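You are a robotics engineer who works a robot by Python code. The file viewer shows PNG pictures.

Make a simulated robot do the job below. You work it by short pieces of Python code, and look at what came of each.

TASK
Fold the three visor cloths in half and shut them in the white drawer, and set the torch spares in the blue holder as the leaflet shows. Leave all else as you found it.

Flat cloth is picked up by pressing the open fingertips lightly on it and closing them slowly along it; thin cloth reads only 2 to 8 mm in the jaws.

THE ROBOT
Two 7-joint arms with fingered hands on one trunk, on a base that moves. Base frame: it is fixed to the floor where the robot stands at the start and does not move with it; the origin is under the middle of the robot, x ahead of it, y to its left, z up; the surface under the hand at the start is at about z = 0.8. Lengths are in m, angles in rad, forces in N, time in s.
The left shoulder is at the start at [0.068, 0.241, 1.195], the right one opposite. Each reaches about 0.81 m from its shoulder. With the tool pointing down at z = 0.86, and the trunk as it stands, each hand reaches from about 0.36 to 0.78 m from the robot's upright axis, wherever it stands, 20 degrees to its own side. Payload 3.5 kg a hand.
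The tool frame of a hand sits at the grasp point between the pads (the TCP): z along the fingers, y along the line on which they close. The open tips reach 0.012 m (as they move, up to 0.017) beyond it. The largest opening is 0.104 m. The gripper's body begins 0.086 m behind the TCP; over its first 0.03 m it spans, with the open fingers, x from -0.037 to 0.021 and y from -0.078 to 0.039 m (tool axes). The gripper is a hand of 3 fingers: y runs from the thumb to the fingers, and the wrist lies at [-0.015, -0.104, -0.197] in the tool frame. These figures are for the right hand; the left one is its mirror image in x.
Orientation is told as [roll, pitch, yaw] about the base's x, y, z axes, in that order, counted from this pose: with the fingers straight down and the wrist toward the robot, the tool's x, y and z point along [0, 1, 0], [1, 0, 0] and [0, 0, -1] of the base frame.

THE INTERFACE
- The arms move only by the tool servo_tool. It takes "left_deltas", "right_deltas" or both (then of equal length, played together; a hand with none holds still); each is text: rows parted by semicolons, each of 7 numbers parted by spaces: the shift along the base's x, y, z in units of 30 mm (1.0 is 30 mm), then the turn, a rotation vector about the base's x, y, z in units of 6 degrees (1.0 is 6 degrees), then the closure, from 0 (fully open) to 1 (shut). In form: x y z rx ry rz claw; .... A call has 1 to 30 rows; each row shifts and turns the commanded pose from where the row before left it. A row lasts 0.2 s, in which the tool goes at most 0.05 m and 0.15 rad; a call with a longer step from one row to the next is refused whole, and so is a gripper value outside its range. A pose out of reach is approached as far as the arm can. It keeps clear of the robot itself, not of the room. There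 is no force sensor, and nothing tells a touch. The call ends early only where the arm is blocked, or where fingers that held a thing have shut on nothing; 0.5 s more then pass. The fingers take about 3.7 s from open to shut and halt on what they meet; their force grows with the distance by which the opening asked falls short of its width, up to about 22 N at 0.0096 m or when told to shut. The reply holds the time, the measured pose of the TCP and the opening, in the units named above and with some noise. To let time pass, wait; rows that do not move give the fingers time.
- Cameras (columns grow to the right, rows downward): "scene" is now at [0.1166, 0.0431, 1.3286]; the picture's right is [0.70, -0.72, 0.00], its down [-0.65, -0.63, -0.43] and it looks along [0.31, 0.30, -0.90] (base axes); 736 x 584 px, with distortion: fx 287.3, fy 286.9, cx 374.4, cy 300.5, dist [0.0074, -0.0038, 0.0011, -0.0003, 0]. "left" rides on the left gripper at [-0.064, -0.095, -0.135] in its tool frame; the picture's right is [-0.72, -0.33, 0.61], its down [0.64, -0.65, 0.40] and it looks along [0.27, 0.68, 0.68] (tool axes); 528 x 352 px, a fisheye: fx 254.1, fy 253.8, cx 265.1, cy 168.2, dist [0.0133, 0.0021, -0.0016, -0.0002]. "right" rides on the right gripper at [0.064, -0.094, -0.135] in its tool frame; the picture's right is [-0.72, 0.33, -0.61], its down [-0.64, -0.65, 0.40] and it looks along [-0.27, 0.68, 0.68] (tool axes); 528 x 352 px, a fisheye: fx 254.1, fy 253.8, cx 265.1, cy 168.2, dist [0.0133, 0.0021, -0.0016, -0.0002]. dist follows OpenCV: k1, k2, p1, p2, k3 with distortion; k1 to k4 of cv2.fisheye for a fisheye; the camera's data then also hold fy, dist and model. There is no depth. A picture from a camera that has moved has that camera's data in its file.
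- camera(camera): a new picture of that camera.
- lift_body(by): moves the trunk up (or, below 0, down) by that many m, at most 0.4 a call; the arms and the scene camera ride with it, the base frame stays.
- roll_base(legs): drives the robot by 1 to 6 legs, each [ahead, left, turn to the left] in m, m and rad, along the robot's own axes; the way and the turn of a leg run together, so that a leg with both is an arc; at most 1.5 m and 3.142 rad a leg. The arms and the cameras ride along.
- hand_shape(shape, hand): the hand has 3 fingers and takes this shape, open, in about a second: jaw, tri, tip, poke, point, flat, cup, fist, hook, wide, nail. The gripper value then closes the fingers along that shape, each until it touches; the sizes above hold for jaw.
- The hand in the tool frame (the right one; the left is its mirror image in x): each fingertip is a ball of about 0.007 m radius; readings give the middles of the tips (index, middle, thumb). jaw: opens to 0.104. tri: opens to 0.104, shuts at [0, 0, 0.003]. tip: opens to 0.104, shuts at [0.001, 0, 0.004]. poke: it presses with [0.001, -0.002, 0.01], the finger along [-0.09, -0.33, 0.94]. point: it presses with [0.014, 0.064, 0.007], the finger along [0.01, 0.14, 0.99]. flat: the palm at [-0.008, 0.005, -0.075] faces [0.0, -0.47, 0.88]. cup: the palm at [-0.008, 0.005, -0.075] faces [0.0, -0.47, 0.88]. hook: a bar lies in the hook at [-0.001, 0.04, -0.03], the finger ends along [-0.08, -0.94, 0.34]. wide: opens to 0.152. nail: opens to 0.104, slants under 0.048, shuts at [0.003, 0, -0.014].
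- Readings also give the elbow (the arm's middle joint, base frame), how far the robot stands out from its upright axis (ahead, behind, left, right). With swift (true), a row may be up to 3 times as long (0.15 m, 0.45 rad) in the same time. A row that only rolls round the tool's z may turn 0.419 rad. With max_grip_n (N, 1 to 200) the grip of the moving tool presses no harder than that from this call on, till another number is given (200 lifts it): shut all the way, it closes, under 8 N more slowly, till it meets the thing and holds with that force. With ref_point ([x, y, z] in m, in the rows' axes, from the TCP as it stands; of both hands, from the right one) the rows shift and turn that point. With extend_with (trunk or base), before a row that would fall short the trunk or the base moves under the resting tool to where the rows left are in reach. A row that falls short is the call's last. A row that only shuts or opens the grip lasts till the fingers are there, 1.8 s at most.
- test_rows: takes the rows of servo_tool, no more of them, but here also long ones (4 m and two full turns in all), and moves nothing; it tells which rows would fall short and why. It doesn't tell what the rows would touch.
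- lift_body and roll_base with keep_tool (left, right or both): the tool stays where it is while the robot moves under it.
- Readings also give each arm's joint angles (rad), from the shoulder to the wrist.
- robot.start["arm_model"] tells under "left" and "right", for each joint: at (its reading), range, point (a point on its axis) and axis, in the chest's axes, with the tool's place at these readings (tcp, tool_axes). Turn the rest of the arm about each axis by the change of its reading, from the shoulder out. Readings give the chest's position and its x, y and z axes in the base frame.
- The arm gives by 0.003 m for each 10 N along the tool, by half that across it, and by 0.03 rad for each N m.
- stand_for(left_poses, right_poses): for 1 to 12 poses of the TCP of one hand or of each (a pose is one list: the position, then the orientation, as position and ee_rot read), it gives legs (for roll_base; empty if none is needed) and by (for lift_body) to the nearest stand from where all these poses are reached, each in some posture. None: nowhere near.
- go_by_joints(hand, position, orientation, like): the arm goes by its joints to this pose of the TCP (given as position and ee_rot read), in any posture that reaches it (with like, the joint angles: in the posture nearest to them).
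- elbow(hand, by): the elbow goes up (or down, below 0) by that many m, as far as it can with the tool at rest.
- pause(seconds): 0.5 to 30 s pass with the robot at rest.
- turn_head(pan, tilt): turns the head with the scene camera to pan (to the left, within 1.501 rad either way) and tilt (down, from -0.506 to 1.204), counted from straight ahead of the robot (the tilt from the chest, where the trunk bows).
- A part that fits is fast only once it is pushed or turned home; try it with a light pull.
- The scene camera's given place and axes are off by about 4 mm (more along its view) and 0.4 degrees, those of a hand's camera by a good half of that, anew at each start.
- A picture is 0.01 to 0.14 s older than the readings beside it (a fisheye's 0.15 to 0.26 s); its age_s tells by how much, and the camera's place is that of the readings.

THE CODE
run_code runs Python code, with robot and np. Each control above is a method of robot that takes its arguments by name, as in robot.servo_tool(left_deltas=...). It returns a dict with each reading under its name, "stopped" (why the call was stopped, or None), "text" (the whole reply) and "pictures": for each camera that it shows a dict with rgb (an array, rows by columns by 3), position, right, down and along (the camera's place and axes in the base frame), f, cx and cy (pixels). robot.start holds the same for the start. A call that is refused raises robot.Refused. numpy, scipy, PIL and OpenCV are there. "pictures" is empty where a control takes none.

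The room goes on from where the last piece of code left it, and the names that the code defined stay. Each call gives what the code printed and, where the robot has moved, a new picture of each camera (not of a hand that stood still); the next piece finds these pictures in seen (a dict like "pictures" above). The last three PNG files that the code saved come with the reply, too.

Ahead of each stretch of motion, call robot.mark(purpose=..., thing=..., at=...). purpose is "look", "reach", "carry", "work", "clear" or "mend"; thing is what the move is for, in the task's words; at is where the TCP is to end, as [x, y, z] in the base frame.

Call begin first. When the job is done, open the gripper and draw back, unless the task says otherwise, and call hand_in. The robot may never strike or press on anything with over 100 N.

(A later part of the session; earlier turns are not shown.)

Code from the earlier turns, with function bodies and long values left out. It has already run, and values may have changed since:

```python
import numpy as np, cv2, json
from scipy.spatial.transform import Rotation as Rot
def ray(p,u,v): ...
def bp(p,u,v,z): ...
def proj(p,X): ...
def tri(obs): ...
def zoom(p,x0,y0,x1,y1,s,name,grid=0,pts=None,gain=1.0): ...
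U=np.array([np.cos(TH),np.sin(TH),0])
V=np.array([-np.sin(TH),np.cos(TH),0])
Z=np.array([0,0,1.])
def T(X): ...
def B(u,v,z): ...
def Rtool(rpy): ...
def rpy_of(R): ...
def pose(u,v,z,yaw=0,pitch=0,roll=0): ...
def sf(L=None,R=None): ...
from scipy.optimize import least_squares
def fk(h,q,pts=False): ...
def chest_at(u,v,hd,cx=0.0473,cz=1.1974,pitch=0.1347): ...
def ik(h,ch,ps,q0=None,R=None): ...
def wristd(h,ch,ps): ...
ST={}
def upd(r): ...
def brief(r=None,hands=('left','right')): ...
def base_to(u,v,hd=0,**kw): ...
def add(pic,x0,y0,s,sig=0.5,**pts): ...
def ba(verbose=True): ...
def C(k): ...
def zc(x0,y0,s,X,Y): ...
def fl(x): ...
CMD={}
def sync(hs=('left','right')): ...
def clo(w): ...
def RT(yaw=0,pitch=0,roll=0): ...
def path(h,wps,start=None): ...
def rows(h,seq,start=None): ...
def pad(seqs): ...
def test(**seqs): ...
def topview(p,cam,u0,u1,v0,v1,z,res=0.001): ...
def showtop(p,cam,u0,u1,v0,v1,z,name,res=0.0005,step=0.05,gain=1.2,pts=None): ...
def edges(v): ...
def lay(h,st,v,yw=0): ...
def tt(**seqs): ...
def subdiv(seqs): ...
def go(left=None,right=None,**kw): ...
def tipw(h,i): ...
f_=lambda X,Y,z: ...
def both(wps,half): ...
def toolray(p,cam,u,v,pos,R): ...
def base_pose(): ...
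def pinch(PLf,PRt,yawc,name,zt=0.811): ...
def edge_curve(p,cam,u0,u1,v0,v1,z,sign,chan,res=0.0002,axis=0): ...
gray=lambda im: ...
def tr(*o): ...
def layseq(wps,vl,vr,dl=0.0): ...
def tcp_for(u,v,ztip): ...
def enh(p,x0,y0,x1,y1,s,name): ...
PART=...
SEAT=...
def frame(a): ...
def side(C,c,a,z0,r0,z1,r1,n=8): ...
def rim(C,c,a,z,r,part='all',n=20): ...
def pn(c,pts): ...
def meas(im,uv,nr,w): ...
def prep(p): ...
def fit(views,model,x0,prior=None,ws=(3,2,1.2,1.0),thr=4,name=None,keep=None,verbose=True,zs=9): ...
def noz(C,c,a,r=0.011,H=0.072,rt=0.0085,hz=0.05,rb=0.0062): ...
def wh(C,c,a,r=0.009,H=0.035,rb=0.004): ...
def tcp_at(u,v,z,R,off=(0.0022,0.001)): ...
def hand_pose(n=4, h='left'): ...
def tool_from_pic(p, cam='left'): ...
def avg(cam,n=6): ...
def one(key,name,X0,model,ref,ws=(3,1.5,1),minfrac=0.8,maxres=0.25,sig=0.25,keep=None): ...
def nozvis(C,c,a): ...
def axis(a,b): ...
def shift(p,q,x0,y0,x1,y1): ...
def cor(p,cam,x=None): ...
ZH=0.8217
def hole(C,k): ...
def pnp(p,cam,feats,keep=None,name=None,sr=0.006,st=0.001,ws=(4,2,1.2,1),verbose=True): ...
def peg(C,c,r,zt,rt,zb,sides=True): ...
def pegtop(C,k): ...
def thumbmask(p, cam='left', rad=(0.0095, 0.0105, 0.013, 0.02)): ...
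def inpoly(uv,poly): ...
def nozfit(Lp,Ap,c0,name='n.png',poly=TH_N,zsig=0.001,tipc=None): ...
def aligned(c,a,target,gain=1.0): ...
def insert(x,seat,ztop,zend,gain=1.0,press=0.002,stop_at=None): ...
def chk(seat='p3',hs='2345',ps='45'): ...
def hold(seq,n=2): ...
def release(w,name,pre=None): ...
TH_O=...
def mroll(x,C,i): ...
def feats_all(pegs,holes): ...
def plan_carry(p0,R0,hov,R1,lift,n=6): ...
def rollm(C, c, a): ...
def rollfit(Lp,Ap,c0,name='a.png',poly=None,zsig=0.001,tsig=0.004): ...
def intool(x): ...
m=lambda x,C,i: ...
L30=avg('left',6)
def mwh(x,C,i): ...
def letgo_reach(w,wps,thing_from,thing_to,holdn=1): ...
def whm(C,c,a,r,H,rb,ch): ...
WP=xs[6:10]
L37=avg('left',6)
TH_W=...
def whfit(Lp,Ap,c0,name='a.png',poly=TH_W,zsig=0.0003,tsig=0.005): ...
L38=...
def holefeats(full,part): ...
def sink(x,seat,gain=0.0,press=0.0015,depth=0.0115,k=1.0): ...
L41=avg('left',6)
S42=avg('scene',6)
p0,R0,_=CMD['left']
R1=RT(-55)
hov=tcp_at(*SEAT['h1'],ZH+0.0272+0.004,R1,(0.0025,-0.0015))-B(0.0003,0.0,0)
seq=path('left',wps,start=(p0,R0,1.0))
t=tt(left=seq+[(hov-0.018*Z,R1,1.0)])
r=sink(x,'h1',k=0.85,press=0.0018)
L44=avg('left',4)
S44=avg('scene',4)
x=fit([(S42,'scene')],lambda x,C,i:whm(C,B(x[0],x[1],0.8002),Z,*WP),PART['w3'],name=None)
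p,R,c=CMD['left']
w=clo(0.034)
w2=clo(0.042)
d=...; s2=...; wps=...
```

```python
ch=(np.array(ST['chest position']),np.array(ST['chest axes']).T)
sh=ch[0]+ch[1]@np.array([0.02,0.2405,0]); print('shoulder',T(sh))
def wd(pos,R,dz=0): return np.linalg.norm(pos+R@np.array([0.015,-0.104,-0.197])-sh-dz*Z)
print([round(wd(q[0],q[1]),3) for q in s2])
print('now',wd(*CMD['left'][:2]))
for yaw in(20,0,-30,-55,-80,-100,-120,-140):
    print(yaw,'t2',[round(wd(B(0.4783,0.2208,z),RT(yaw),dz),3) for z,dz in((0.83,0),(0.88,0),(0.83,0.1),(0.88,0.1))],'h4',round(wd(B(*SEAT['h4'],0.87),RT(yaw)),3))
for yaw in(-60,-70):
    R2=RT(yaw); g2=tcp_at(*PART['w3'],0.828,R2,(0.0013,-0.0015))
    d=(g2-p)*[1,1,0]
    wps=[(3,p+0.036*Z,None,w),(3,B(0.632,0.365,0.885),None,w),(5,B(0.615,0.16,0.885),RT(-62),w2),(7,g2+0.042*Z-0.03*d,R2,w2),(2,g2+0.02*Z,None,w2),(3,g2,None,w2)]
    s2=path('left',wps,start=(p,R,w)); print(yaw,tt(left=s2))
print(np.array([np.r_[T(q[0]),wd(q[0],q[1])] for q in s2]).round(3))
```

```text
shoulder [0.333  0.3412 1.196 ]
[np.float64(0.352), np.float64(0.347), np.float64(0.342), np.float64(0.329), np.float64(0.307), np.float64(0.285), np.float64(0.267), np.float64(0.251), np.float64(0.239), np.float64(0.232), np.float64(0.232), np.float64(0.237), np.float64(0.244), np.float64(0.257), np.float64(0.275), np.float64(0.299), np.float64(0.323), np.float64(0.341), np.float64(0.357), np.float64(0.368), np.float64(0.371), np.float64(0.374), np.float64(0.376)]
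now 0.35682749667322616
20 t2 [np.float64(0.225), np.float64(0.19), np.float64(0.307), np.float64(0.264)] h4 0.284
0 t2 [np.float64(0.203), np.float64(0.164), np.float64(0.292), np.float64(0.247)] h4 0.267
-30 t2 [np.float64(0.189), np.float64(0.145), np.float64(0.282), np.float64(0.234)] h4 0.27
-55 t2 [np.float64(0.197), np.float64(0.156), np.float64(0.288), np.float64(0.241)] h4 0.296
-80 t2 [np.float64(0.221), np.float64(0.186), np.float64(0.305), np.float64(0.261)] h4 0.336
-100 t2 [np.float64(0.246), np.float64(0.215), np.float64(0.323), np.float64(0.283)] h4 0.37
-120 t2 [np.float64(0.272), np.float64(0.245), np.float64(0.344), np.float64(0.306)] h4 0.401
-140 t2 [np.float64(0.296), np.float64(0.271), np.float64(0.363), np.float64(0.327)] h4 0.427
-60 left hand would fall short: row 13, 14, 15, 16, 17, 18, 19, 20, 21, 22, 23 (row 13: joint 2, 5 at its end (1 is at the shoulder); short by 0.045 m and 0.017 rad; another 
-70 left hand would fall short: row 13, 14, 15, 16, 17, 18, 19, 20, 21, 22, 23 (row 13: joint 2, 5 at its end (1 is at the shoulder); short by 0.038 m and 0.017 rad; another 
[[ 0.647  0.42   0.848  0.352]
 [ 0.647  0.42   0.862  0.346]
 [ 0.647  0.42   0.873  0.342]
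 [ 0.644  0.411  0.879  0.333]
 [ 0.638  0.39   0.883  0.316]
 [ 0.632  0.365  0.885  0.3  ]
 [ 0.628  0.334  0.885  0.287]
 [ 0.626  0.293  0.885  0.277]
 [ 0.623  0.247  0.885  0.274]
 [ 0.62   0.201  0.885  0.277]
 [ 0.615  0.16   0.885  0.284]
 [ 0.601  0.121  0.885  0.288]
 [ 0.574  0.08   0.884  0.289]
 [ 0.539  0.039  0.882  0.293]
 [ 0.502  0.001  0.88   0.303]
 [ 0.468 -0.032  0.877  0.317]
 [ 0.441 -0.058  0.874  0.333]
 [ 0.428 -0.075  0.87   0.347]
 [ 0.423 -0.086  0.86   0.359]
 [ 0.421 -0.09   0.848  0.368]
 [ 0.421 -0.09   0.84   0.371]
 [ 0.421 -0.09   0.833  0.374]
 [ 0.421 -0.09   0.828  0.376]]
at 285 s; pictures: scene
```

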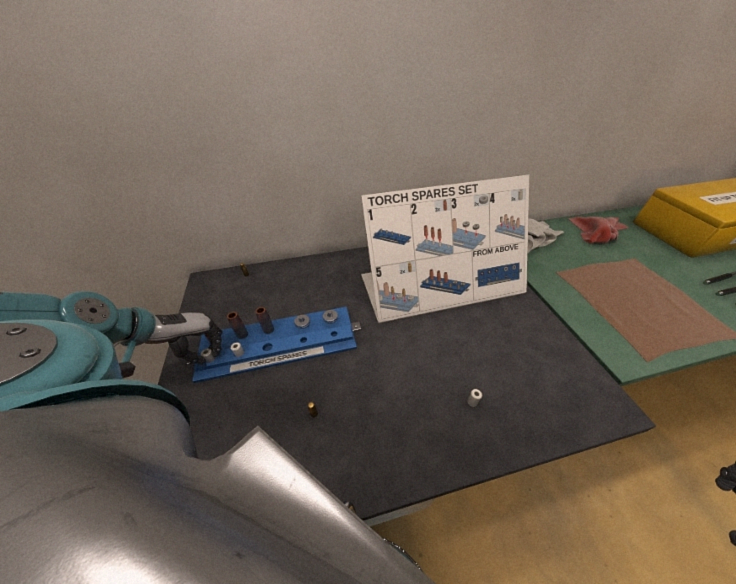

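```python
def tt_full(seq):
    return robot.test_rows(left_deltas=rows('left',seq))['text']
print(tt_full(s2)[:900])
R2=RT(-60); g2=tcp_at(*PART['w3'],0.828,R2,(0.0013,-0.0015)); d=(g2-p)*[1,1,0]
for y1,y2 in((-45,-45),(-40,-50),(-35,-45),(-48,-55),(-65,-80)):
  for u1,u2 in((0.635,0.625),(0.645,0.64)):
    wps=[(3,p+0.036*Z,None,w),(3,B(u1,0.365,0.895),RT(y1),w),(5,B(u2,0.16,0.895),RT(y2),w2),(7,g2+0.042*Z-0.03*d,R2,w2),(2,g2+0.02*Z,None,w2),(3,g2,None,w2)]
    s2=path('left',wps,start=(p,R,w)); print(y1,y2,u1,tt(left=s2)[:150])
```

```text
left hand would fall short: row 13, 14, 15, 16, 17, 18, 19, 20, 21, 22, 23 (row 13: joint 2, 5 at its end (1 is at the shoulder); short by 0.038 m and 0.017 rad; another posture of the arm reaches the last pose; with extend_with the robot looks for a place from which the rows are in reach)
left fingertips at the last pose, as now bent (base frame): [[0.386, -0.193, 0.824], [0.403, -0.191, 0.824], [0.388, -0.165, 0.825]]
-45 -45 0.635 left hand would fall short: row 11, 12, 13, 14, 15, 16, 17, 18, 19, 20, 21, 22, 23 (row 11: joint 2, 5 at its end (1 is at the shoulder); short by 0.0
-45 -45 0.645 left hand would fall short: row 11, 12, 13, 14, 15, 16, 17, 18, 19, 20, 21, 22, 23 (row 11: joint 2, 5 at its end (1 is at the shoulder); short by 0.0
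-40 -50 0.635 left hand would fall short: row 12, 13, 14, 15, 16, 17, 18, 19, 20, 21, 22, 23 (row 12: joint 2, 5 at its end (1 is at the shoulder); short by 0.041 m
-40 -50 0.645 left hand would fall short: row 12, 13, 14, 15, 16, 17, 18, 19, 20, 21, 22, 23 (row 12: joint 2, 5 at its end (1 is at the shoulder); short by 0.032 m
-35 -45 0.635 left hand would fall short: row 11, 12, 13, 14, 15, 16, 17, 18, 19, 20, 21, 22, 23 (row 11: joint 2, 5 at its end (1 is at the shoulder); short by 0.0
-35 -45 0.645 left hand would fall short: row 11, 12, 13, 14, 15, 16, 17, 18, 19, 20, 21, 22, 23 (row 11: joint 2, 5 at its end (1 is at the shoulder); short by 0.0
-48 -55 0.635 left hand would fall short: row 12, 13, 14, 15, 16, 17, 18, 19, 20, 21, 22, 23 (row 12: joint 2, 5 at its end (1 is at the shoulder); short by 0.018 m
-48 -55 0.645 left hand would fall short: row 12, 13, 14, 15, 16, 17, 18, 19, 20, 21, 22, 23 (row 12: joint 2, 5 at its end (1 is at the shoulder); short by 0.009 m
-65 -80 0.635 left hand would fall short: row 14, 15, 16, 17, 18, 19, 20, 21, 22, 23 (row 14: joint 2, 5 at its end (1 is at the shoulder); short by 0.046 m and 0.0
-65 -80 0.645 every row is in reach
at 285 s; pictures: scene
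```

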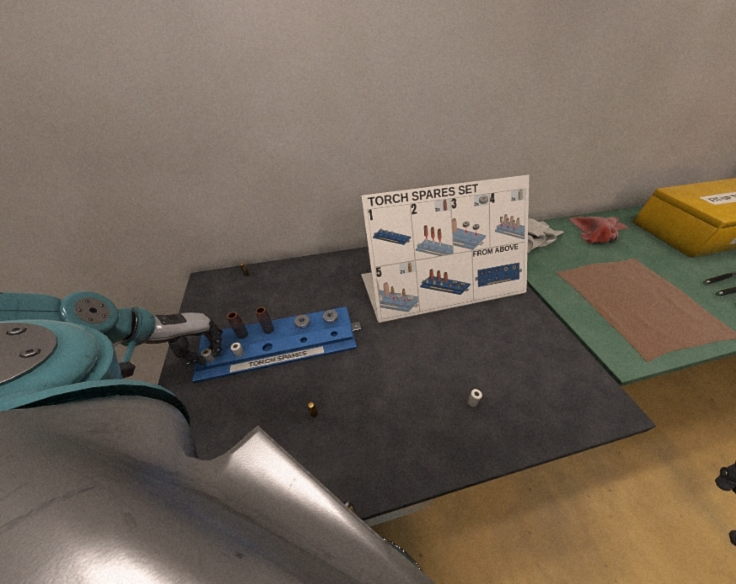

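```python
AM=robot.start['arm_model']['left']
def FK(q,ch=None):
    ch=ch or (np.array(ST['chest position']),np.array(ST['chest axes']).T)
    Rm=np.eye(3); t=np.zeros(3); pts=[]
    for i in range(7):
        a=np.array(AM['axis'][i]); a=a/np.linalg.norm(a); o=np.array(AM['point'][i]); Q=Rot.from_rotvec(a*(q[i]-AM['at'][i])).as_matrix()
        pts.append(ch[0]+ch[1]@(Rm@o+t))
        t=Rm@(o-Q@o)+t; Rm=Rm@Q
    return ch[0]+ch[1]@(Rm@np.array(AM['tcp'])+t), ch[1]@Rm@np.array(AM['tool_axes']).T, pts
q0=np.array(ST['left_joint angles']); P,Rr,pts=FK(q0); print(T(P),T(ST['left_position']),[T(a) for a in pts],T(ST['left_elbow']))
lo,hi=np.array(AM['range']).T
def IK(pos,R,qs,wn=0.02):
    f=lambda q:np.r_[(FK(q)[0]-pos)*10,Rot.from_matrix(FK(q)[1]@R.T).as_rotvec()*2,(q-qs)*wn]
    s=least_squares(f,np.clip(qs,lo+1e-3,hi-1e-3),bounds=(lo,hi)); return s.x,np.linalg.norm(s.fun[:6])
def track(seq,q):
    out=[]
    for a in seq: q,e=IK(a[0],a[1],q); out.append(np.r_[q,e])
    return np.array(out)
np.set_printoptions(linewidth=150,suppress=True)
print(track(s2,q0).round(2))
print(IK(g2,R2,np.array([0.3,1.27,-0.5,2.06,0.57,-1.08,1.11])))
```

```text
[0.6471 0.4195 0.8376] [0.647  0.4192 0.8378] [array([0.2815, 0.2983, 1.196 ]), array([0.333 , 0.3412, 1.196 ]), array([0.3589, 0.4258, 1.2147]), array([0.4398, 0.6216, 1.2383]), array([0.5019, 0.603 , 1.1707]), array([0.5991, 0.5139, 1.0348]), array([0.6182, 0.4868, 0.9909])] [0.4401 0.622  1.238 ]
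[[ 1.31  2.2  -2.02  2.04  2.16 -0.2  -0.92  0.  ]
 [ 1.27  2.23 -1.96  2.07  2.17 -0.23 -0.9   0.  ]
 [ 1.25  2.25 -1.92  2.09  2.17 -0.25 -0.89  0.  ]
 [ 1.22  2.25 -1.87  2.11  2.16 -0.27 -0.87  0.  ]
 [ 1.18  2.23 -1.79  2.14  2.14 -0.29 -0.85  0.  ]
 [ 1.13  2.18 -1.72  2.16  2.1  -0.29 -0.81  0.  ]
 [ 1.02  2.1  -1.61  2.18  2.03 -0.26 -0.7   0.  ]
 [ 0.89  2.01 -1.44  2.19  1.83 -0.25 -0.47  0.  ]
 [ 0.88  1.89 -1.34  2.19  1.57 -0.34 -0.19  0.  ]
 [ 0.92  1.74 -1.27  2.17  1.42 -0.47 -0.03  0.  ]
 [ 0.96  1.61 -1.22  2.14  1.31 -0.58  0.09  0.  ]
 [ 0.99  1.47 -1.2   2.15  1.15 -0.69  0.29  0.  ]
 [ 0.99  1.32 -1.18  2.19  0.94 -0.85  0.55  0.  ]
 [ 1.    1.13 -1.18  2.23  0.75 -1.05  0.79  0.  ]
 [ 1.01  0.91 -1.21  2.24  0.6  -1.27  0.98  0.  ]
 [ 1.02  0.7  -1.25  2.19  0.49 -1.44  1.11  0.  ]
 [ 1.02  0.55 -1.28  2.12  0.42 -1.55  1.19  0.  ]
 [ 1.02  0.46 -1.3   2.06  0.39 -1.57  1.21  0.  ]
 [ 1.01  0.43 -1.31  2.01  0.36 -1.55  1.21  0.  ]
 [ 1.    0.41 -1.33  1.97  0.34 -1.52  1.22  0.  ]
 [ 0.99  0.41 -1.34  1.95  0.33 -1.5   1.22  0.  ]
 [ 0.98  0.41 -1.35  1.94  0.31 -1.48  1.22  0.  ]
 [ 0.97  0.41 -1.35  1.93  0.31 -1.47  1.22  0.  ]]
(array([ 0.71398257,  0.31723261, -1.05826486,  1.93043484,  0.1501864 , -1.53262329,  0.95241903]), np.float64(0.00038938996941244075))
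at 285 s; pictures: none, as the robot has not moved
```

```python
res={}
for y1,y2,y3 in((-70,-80,-80),(-70,-85,-70),(-75,-85,-75),(-65,-78,-70)):
  for u1,u2 in((0.64,0.63),(0.645,0.645)):
    R2=RT(y3); g2=tcp_at(*PART['w3'],0.828,R2,(0.0013,-0.0015)); d=(g2-p)*[1,1,0]
    wps=[(3,p+0.036*Z,None,w),(3,B(u1,0.365,0.895),RT(y1),w),(6,B(u2,0.16,0.895),RT(y2),w2),(7,g2+0.042*Z-0.03*d,R2,w2),(2,g2+0.02*Z,None,w2),(3,g2,None,w2)]
    s2=path('left',wps,start=(p,R,w)); t=tt(left=s2); tr=track(s2,q0); res[(y1,y2,y3,u1)]=wps
    print(y1,y2,y3,u1,t[:110],'| q5max',tr[:,4].max().round(2),'q6',tr[:,5].min().round(2),tr[:,5].max().round(2))
```

```text
-70 -80 -80 0.64 every row is in reach | q5max 2.17 q6 -1.27 -0.2
-70 -80 -80 0.645 every row is in reach | q5max 2.17 q6 -1.27 -0.2
-70 -85 -70 0.64 every row is in reach | q5max 2.17 q6 -1.41 -0.2
-70 -85 -70 0.645 every row is in reach | q5max 2.17 q6 -1.4 -0.2
-75 -85 -75 0.64 every row is in reach | q5max 2.17 q6 -1.32 -0.2
-75 -85 -75 0.645 every row is in reach | q5max 2.18 q6 -1.31 -0.2
-65 -78 -70 0.64 left hand would fall short: row 15, 16, 17, 18, 19, 20, 21, 22, 23, 24 (row 15: joint 2, 5 at its end (1 is at | q5max 2.17 q6 -1.44 -0.18
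-65 -78 -70 0.645 every row is in reach | q5max 2.17 q6 -1.44 -0.2
at 285 s; pictures: scene
```

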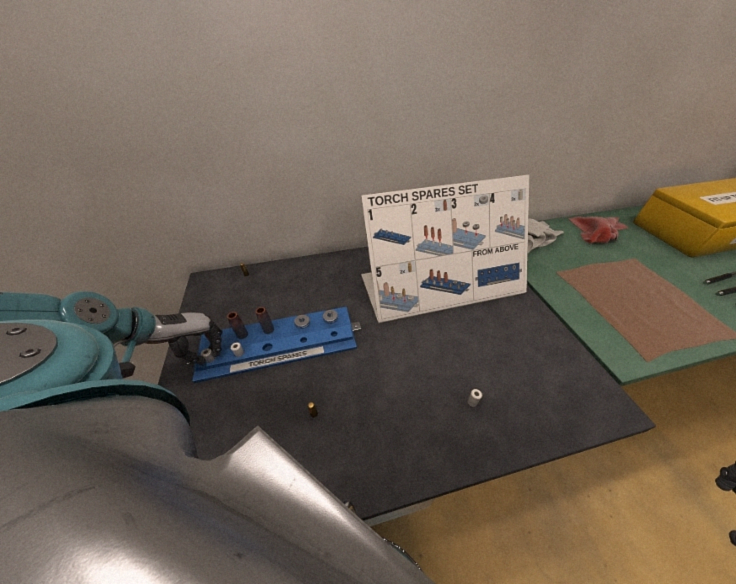

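```python
PART['w3']=(0.4212,-0.0884)
R2=RT(-78); g2=tcp_at(*PART['w3'],0.828,R2,(0.0013,-0.0015)); d=(g2-p)*[1,1,0]
wps=[(3,p+0.036*Z,None,w),(3,B(0.645,0.365,0.895),RT(-71),w),(6,B(0.64,0.16,0.895),RT(-84),w2),(7,g2+0.042*Z-0.03*d,R2,w2),(2,g2+0.02*Z,None,w2),(3,g2,None,w2)]
t=tt(left=path('left',wps,start=(p,R,w))); print(t)
if 'every' in t:
    r=letgo_reach(w,wps,"white sleeve (torch spare)","white sleeve (torch spare)")
    L45=avg('left',6); S45=avg('scene',6)
    x=whfit(L45,None,[*PART['w3'],0.8002],poly=TH_O,zsig=0.0001,tsig=0.0003); intool(x)
    zoom(S45,190,280,370,390,5,'c.png',grid=10,gain=1.5)
```

```text
every row is in reach
opened 0.0311 None
t=292.0 stopped=None 
  left uvz=[ 0.4205 -0.091   0.8283] rpy=[  0.    0.2 -78.2] w=0.0393 q=[0.958, 0.485, -1.295, 1.932, 0.442, -1.253, 0.876]
  err left [ 0.3 -0.9  0.3] [ 0.17 -0.   -0.19]
fit [421.58 -87.94 800.17  -0.04   0.12] sd [0.09 0.11 0.1  0.24 0.27] n 61/74 med|r| 0.11 px
tilt deg (toward u, v) [-0.02  0.07]
in tool [ 1.7 -2.7 28.1]
at 292 s; pictures: scene, left, a.png, c.png
```

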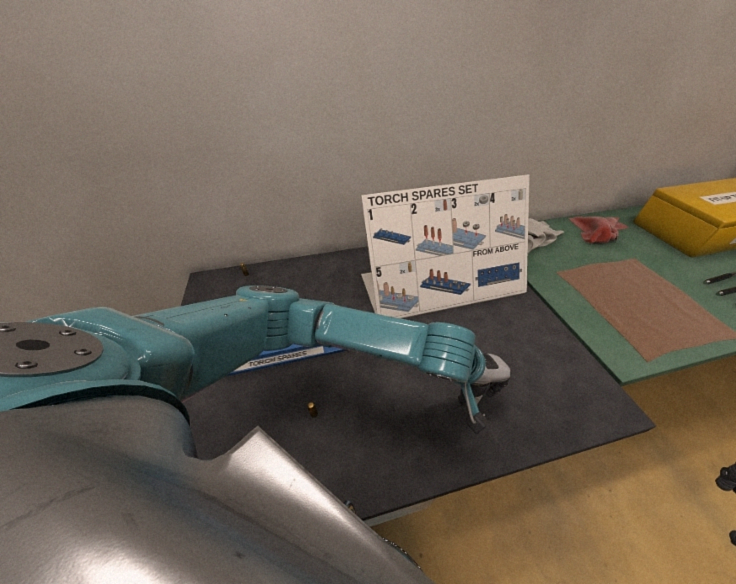

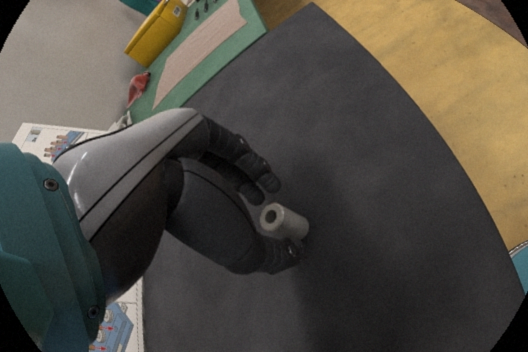

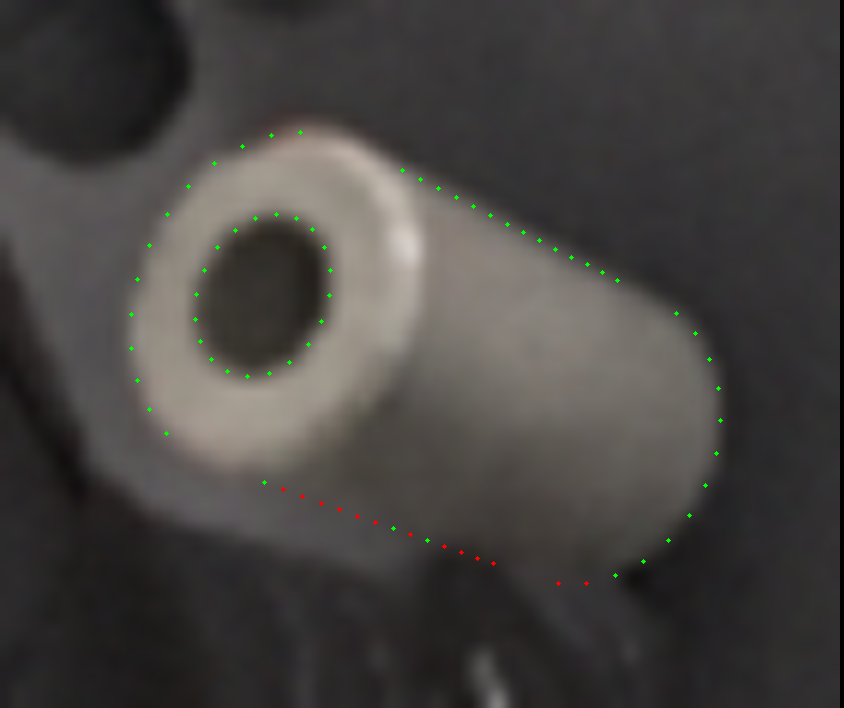

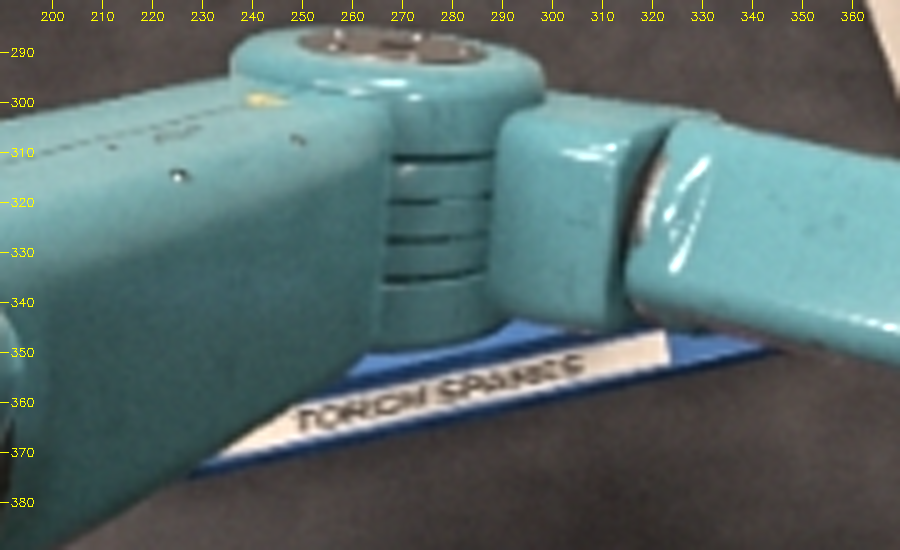

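```python
p0,R0,_=CMD['left']
R1=RT(-55); hov=tcp_at(*SEAT['h3'],ZH+0.0275+0.0045,R1,(0.003,-0.0022))-B(0.0002,-0.0003,0)
d=(hov-p0)*[1,1,0]
wps=[(3,p0+0.028*Z+0.04*d,None,1.0),(6,B(0.59,0.10,0.872),RT(-72),1.0),(4,B(0.638,0.25,0.872),RT(-59),1.0),(3,hov+0.008*Z-0.004*V,R1,1.0),(2,hov,None,1.0)]
seq=path('left',wps,start=(p0,R0,1.0)); t=tt(left=seq+[(hov-0.018*Z,R1,1.0)]); print(t); print(np.array([np.r_[T(q[0]),wd(q[0],q[1])] for q in seq]).round(3))
if 'every' in t:
  r=go(left=[(p0,R0,1.0)],max_grip_n=10,quiet=True); print(r['left_width'],r['left_fingertips'])
  L46=avg('left',4); x=whfit(L46,None,[0.4216,-0.088,0.8002],zsig=0.001,name='c.png'); o=intool(x)
  if 0.008<r['left_width']<0.020 and np.hypot(x[3],x[4])<0.01:
    robot.mark(purpose="carry", thing="white sleeve (torch spare)", at=list(hov-0.016*Z))
    r=go(left=hold(seq,2)); print(r['left_fingertips'])
    L47=avg('left',8); S47=avg('scene',8)
    pnp(L47,'left',holefeats(['h4','h5'],['h3']),keep=lambda uv:~inpoly(uv,TH_W))
    pnp(S47,'scene',holefeats(['h4','h5'],['h3']))
    x=whfit(L47,S47,[*SEAT['h3'],ZH+0.0045],zsig=0.001,name='a.png'); intool(x); print((x[:2]-SEAT['h3'])*1000)
    zoom(L47,230,180,330,270,10,'b.png',grid=10,gain=1.6)
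```

```text
every row is in reach
[[ 0.422 -0.086  0.837  0.371]
 [ 0.425 -0.082  0.848  0.362]
 [ 0.429 -0.074  0.856  0.354]
 [ 0.442 -0.06   0.86   0.343]
 [ 0.468 -0.037  0.864  0.33 ]
 [ 0.501 -0.006  0.867  0.318]
 [ 0.536  0.029  0.87   0.31 ]
 [ 0.568  0.065  0.871  0.307]
 [ 0.59   0.1    0.872  0.304]
 [ 0.606  0.138  0.872  0.298]
 [ 0.62   0.181  0.872  0.294]
 [ 0.631  0.221  0.872  0.292]
 [ 0.638  0.25   0.872  0.293]
 [ 0.642  0.271  0.87   0.296]
 [ 0.644  0.287  0.866  0.299]
 [ 0.646  0.296  0.862  0.303]
 [ 0.646  0.298  0.857  0.305]
 [ 0.646  0.3    0.854  0.307]]
0.0113 [[-0.007, 0.0083, 0.0048], [0.0113, 0.0095, 0.0037], [0.0005, -0.0179, 0.003]]
fit [421.03 -86.01 801.21   4.42  -1.43] sd [0.34 0.39 0.81 0.69 0.74] n 47/74 med|r| 0.07 px
tilt deg (toward u, v) [ 2.53 -0.82]
in tool [ 1.4 -3.8 26.8]
t=297.9 stopped=None 
  left uvz=[0.6464 0.2994 0.8541] rpy=[  0.1   0.  -55.1] w=0.0083 q=[0.904, 1.936, -1.599, 2.234, 0.386, -0.269, 1.122]
  err left [ 0.9 -0.4  0.4] [ 0.04 -0.11 -0.1 ]
[[-0.007, 0.0083, 0.0048], [0.0106, 0.01, 0.0046], [0.0011, -0.0173, 0.0043]]
pnp left [-0.1   0.11 -0.07] [ 0.53  0.44 -0.46] n 56/59 med 0.11
pnp scene [ 0.06  0.   -0.1 ] [-0.06  0.05  0.2 ] n 58/59 med 0.12
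fit [647.4  304.58 826.25  -0.3   -6.17] sd [0.2  0.15 0.26 0.56 0.52] n 117/148 med|r| 0.15 px
tilt deg (toward u, v) [-0.17 -3.53]
in tool [ 3.7 -3.7 27.9]
[0.50071498 1.58233816]
at 298 s; pictures: scene, left, c.png, a.png, b.png
```

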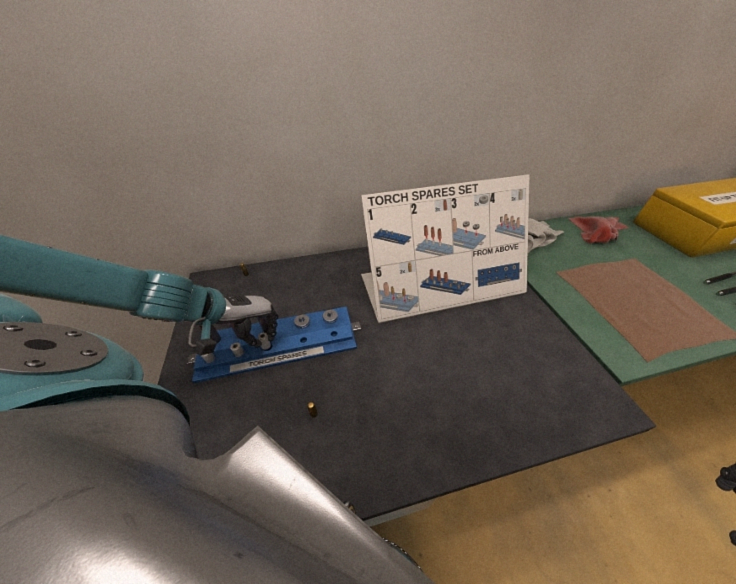

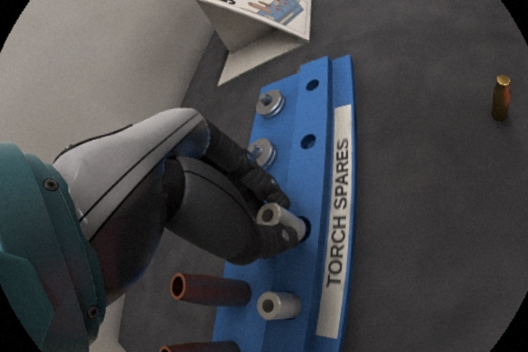

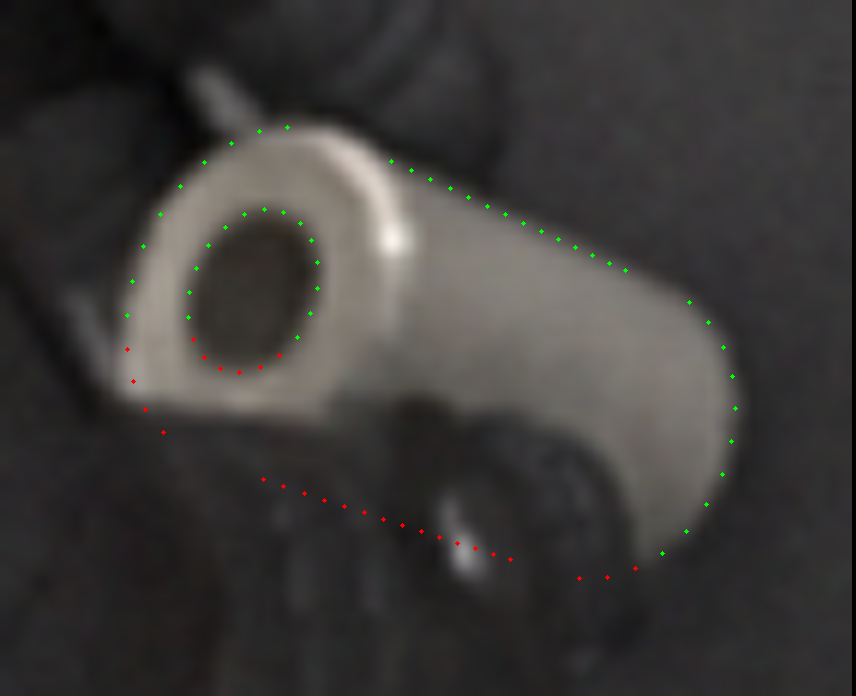

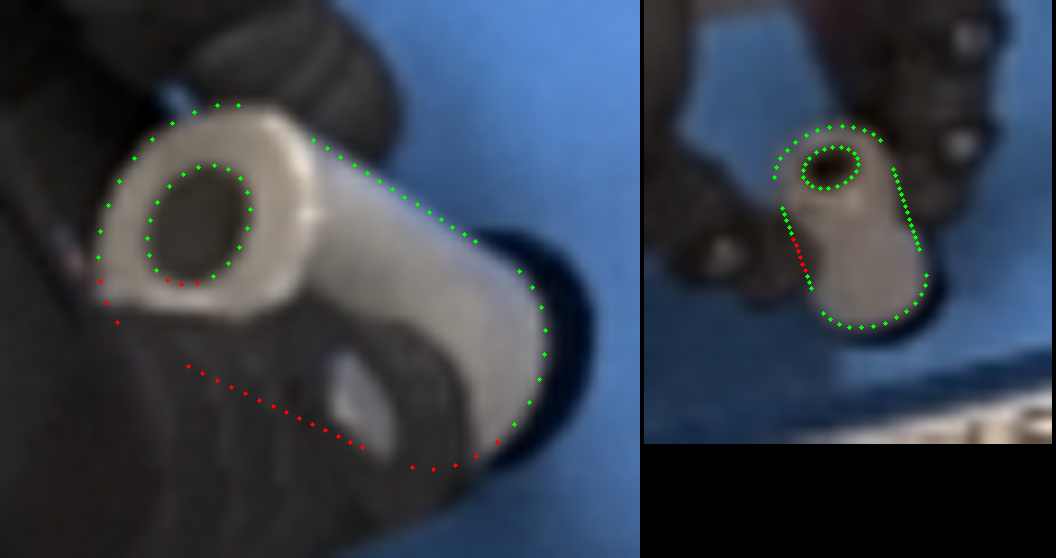

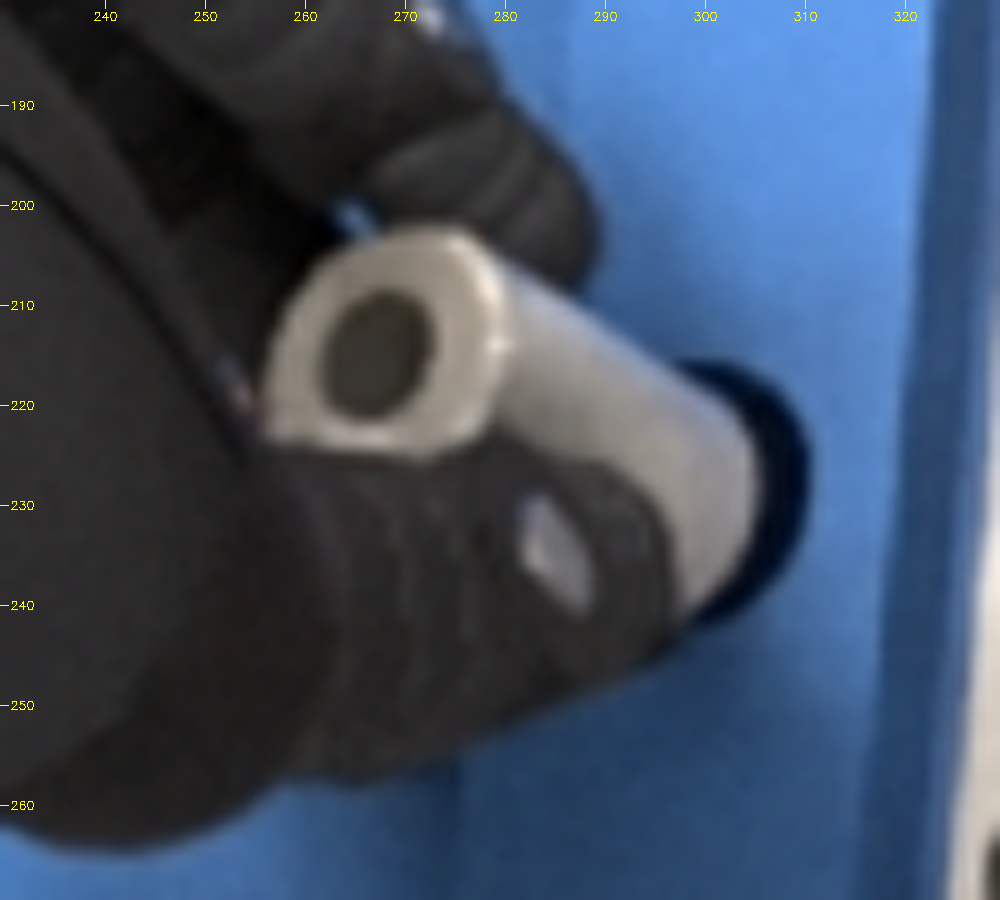

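```python
c=B(*x[:3]); a=axis(x[3]*10,x[4]*10)
p1,R1=aligned(c,a,B(*SEAT['h3'],ZH+0.002),0.85)
r=go(left=hold(path('left',[(2,p1,R1,None)]),2)); print(r['left_fingertips'])
L48=avg('left',8); S48=avg('scene',8)
pnp(L48,'left',holefeats(['h4','h5'],['h3']),keep=lambda uv:~inpoly(uv,TH_W))
pnp(S48,'scene',holefeats(['h4','h5'],[]))
x=whfit(L48,S48,[*SEAT['h3'],ZH+0.002],zsig=0.001,name='a.png'); intool(x); print((x[:2]-SEAT['h3'])*1000)
zoom(L48,230,180,330,270,10,'b.png',grid=10,gain=1.6)
```

```text
t=298.8 stopped=None 
  left uvz=[0.6455 0.2994 0.852 ] rpy=[ -1.8  -2.2 -55. ] w=0.0083 q=[1.004, 1.944, -1.709, 2.213, 0.312, -0.208, 1.173]
  err left [ 0.4 -0.3  0.6] [ 0.2   0.01 -0.02]
[[-0.007, 0.0083, 0.0048], [0.0106, 0.01, 0.0046], [0.0011, -0.0173, 0.0043]]
pnp left [-0.05  0.09 -0.02] [ 0.4   0.58 -0.85] n 55/59 med 0.11
pnp scene [0.01 0.02 0.15] [0.01 0.01 0.01] n 48/48 med 0.11
fit [646.22 303.54 824.35  -0.19  -1.28] sd [0.21 0.17 0.26 0.59 0.54] n 116/148 med|r| 0.22 px
tilt deg (toward u, v) [-0.11 -0.74]
in tool [ 3.8 -4.1 27.4]
[-0.68121438  0.54031007]
at 299 s; pictures: scene, a.png, b.png
```

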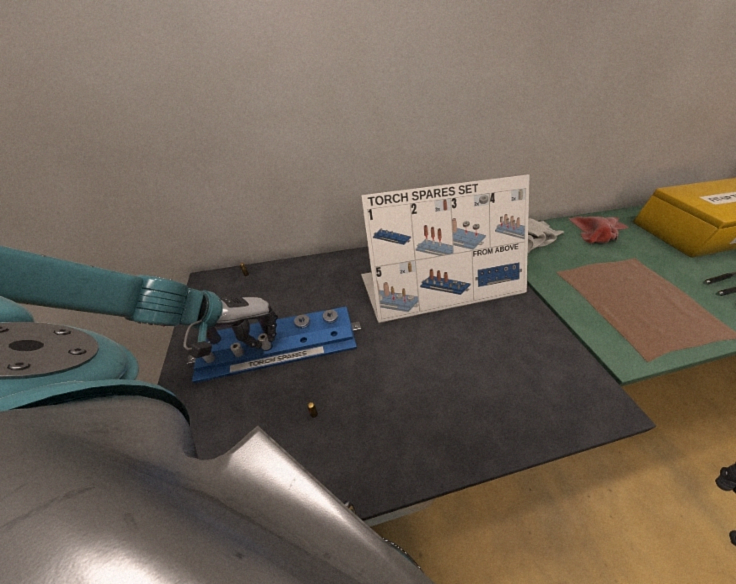

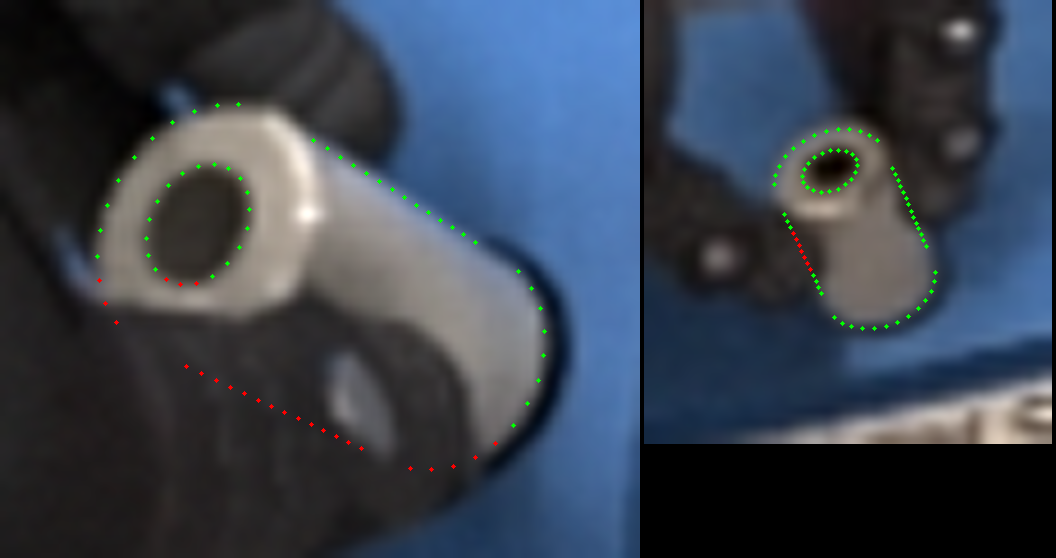

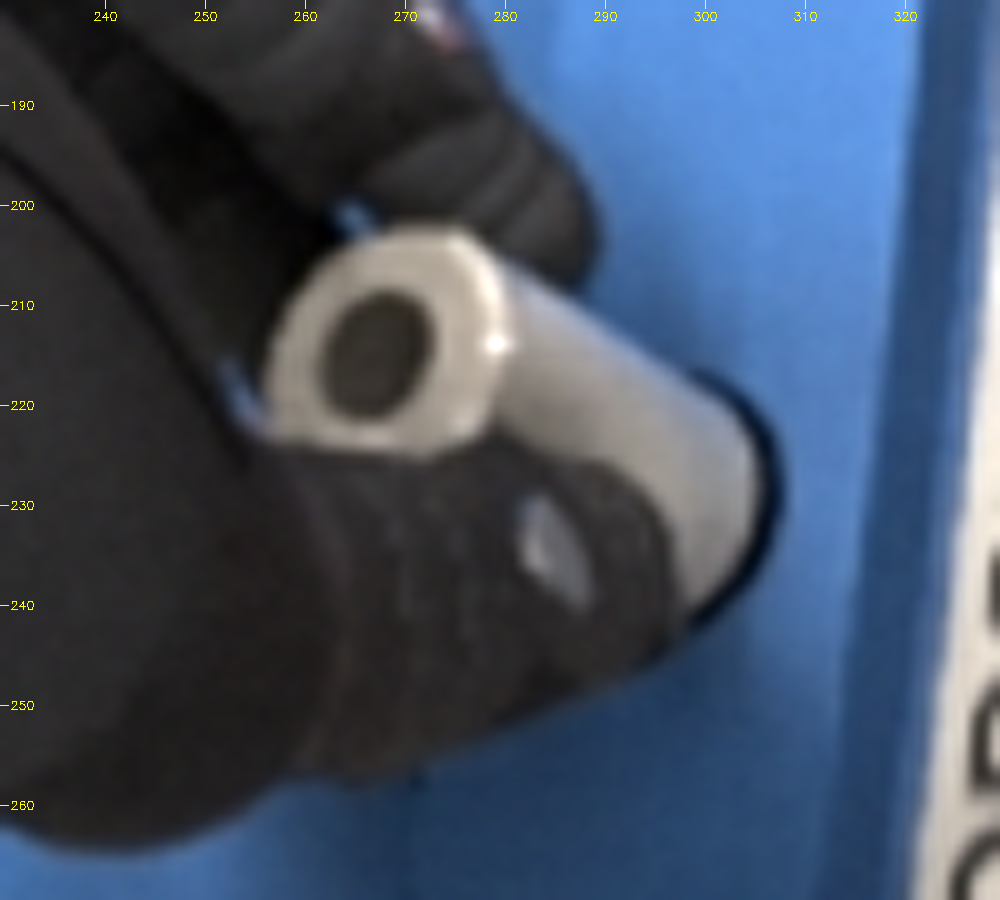

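```python
robot.mark(purpose="carry", thing="white sleeve (torch spare)", at=list(CMD['left'][0]-0.015*Z))
r=sink(x,'h3',k=0.8,press=0.0015); print(r['left_fingertips'])
L49=avg('left',4); S49=avg('scene',4)
zoom(S49,180,290,350,385,6,'c.png',grid=10,gain=1.5)
def tipm(C,c,a,r,hz,rt,H):
    return side(C,c,a,0.001,r,hz,r,14)+rim(C,c,a,0.0005,r,'near',20)+side(C,c,a,hz+0.003,rt,H-0.001,rt,3)+rim(C,c,a,H-0.0003,rt,'far',16)
vs=[(L41,'left'),(L30,'left'),(L37,'left'),(S47,'scene'),(L38,'left'),(L47,'left'),(L48,'left'),(S47,'scene')]
xa=fit(vs[:4],lambda x,C,i:tipm(C,B(x[0],x[1],0.8002),Z,x[2],0.029,x[3],x[4]),[0.944,0.3667,0.0065,0.0047,0.04],name='a.png')
xb=fit(vs[4:],lambda x,C,i:tipm(C,B(x[0],x[1],0.8002),Z,x[2],0.029,x[3],x[4]),[0.4783,0.2208,0.0065,0.0047,0.04],name='b.png')
```

```text
t=300.5 stopped=None 
  left uvz=[0.6466 0.299  0.8377] rpy=[ -1.7  -2.3 -55. ] w=0.0085 q=[1.086, 1.908, -1.805, 2.18, 0.25, -0.213, 1.206]
  err left [ 1.  -0.2  2. ] [ 0.12 -0.08 -0.01]
[[-0.007, 0.0083, 0.0048], [0.0106, 0.01, 0.0046], [0.0011, -0.0173, 0.0043]]
fit [943.54 365.94   6.79   4.76  37.78] sd [0.1  0.06 0.05 0.14 0.2 ] n 205/216 med|r| 0.35 px
fit [477.83 220.79   6.91   4.71  41.69] sd [0.05 0.07 0.04 0.08 0.16] n 214/216 med|r| 0.18 px
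at 301 s; pictures: scene, left, c.png, b.png
```

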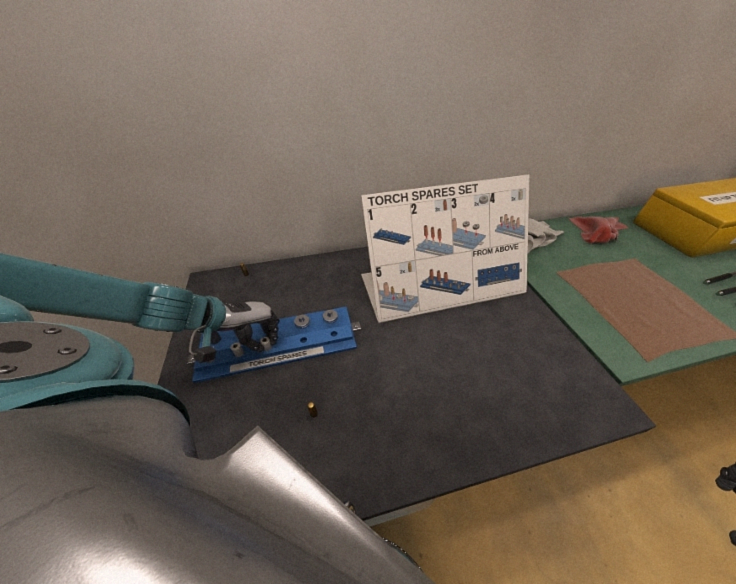

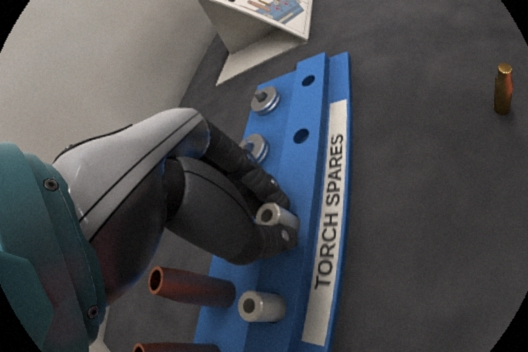

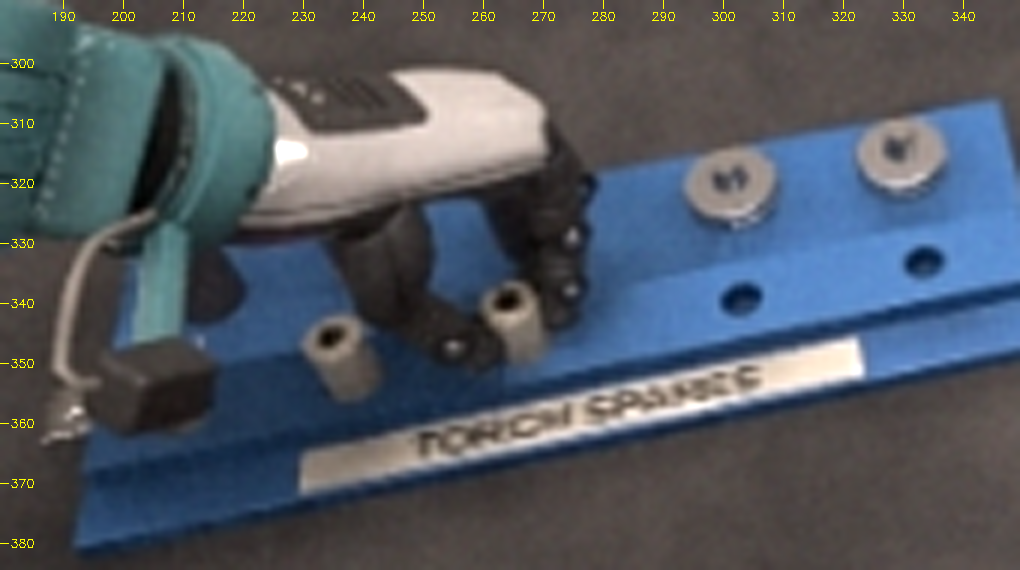

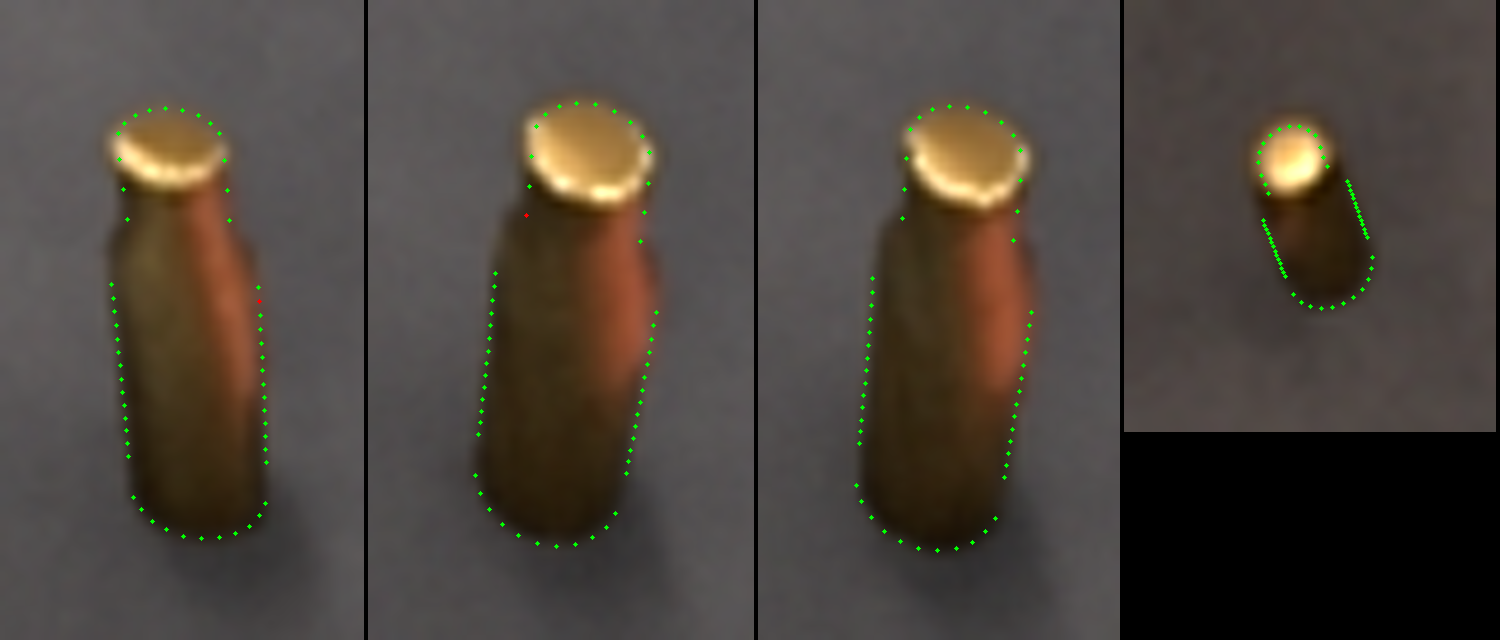

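```python
TP=[0.0069,0.029,0.0047,0.0417]
xa=fit(vs[:4],lambda x,C,i:tipm(C,B(x[0],x[1],0.8002),Z,*TP),[0.9435,0.366],name='a.png')
PART['t1']=tuple(xa); PART['t2']=tuple(xb[:2])
p,R,c=CMD['left']; q0=np.array(ST['left_joint angles'])
w=clo(0.035); w2=clo(0.032)
for yaw in(-18,-25):
    R2=RT(yaw); g2=tcp_at(*PART['t1'],0.827,R2,(0.0020,-0.0005))-B(0.0006,0.0002,0)
    d=(g2-p)*[1,1,0]
    wps=[(3,p+0.04*Z,None,w),(2,p+0.07*Z+0.05*d,None,w),(3,B(*T(p+0.4*d)[:2],0.912),RT(-40),w),(4,g2+0.047*Z-0.04*d,R2,w2),(2,g2+0.026*Z,None,w2),(3,g2,None,w2)]
    s2=path('left',wps,start=(p,R,w))
    back=path('left',[(2,g2+0.04*Z,None,1),(5,B(0.72,0.19,0.89),RT(-45),1),(3,B(*SEAT['h5'],0.836),RT(-55),1)],start=s2[-1])
    print(yaw,tt(left=s2),'|',tt(left=s2+back)); print(track(s2,q0)[[0,5,10,-1]].round(2))
print(np.array([T(q[0]) for q in s2]))
```

```text
fit [943.58 365.98] sd [0.1  0.06] n 210/216 med|r| 0.39 px
-18 left hand would fall short: row 17 (row 17: joint 1 at its end (1 is at the shoulder); short by 0.005 m and 0.0 rad; another posture of the arm reaches the last pose; wit | left hand would fall short: row 17 (row 17: joint 1 at its end (1 is at the shoulder); short by 0.005 m and 0.0 rad; another posture of the arm reaches the last pose; wit
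[[ 1.04  1.93 -1.75  2.2   0.28 -0.21  1.19  0.  ]
 [ 0.57  2.09 -1.24  2.18  0.55 -0.08  1.17  0.  ]
 [-0.69  2.14 -0.46  1.29  0.95  0.19  1.66  0.  ]
 [-1.15  2.03 -0.01  0.96  0.49  0.21  2.09  0.05]]
-25 left hand would fall short: row 16, 17 (row 16: joint 1 at its end (1 is at the shoulder); short by 0.007 m and 0.0 rad; another posture of the arm reaches the last pose; | left hand would fall short: row 16, 17 (row 16: joint 1 at its end (1 is at the shoulder); short by 0.007 m and 0.0 rad; another posture of the arm reaches the last pose;
[[ 1.04  1.93 -1.75  2.2   0.28 -0.21  1.19  0.  ]
 [ 0.57  2.09 -1.24  2.18  0.56 -0.08  1.17  0.  ]
 [-0.7   2.12 -0.46  1.25  0.86  0.28  1.64  0.  ]
 [-1.15  2.01  0.    0.94  0.58  0.29  1.88  0.09]]
[[0.6456 0.2992 0.8465]
 [0.6456 0.2992 0.8608]
 [0.6456 0.2992 0.8757]
 [0.6501 0.3002 0.8933]
 [0.6605 0.3024 0.9057]
 [0.6843 0.3076 0.9091]
 [0.7233 0.3161 0.9112]
 [0.7644 0.325  0.912 ]
 [0.8098 0.3349 0.9079]
 [0.8616 0.3461 0.898 ]
 [0.9064 0.3559 0.8856]
 [0.9307 0.3612 0.874 ]
 [0.939  0.363  0.8634]
 [0.9426 0.3638 0.853 ]
 [0.9426 0.3638 0.843 ]
 [0.9426 0.3638 0.8335]
 [0.9426 0.3638 0.827 ]]
at 301 s; pictures: scene
```

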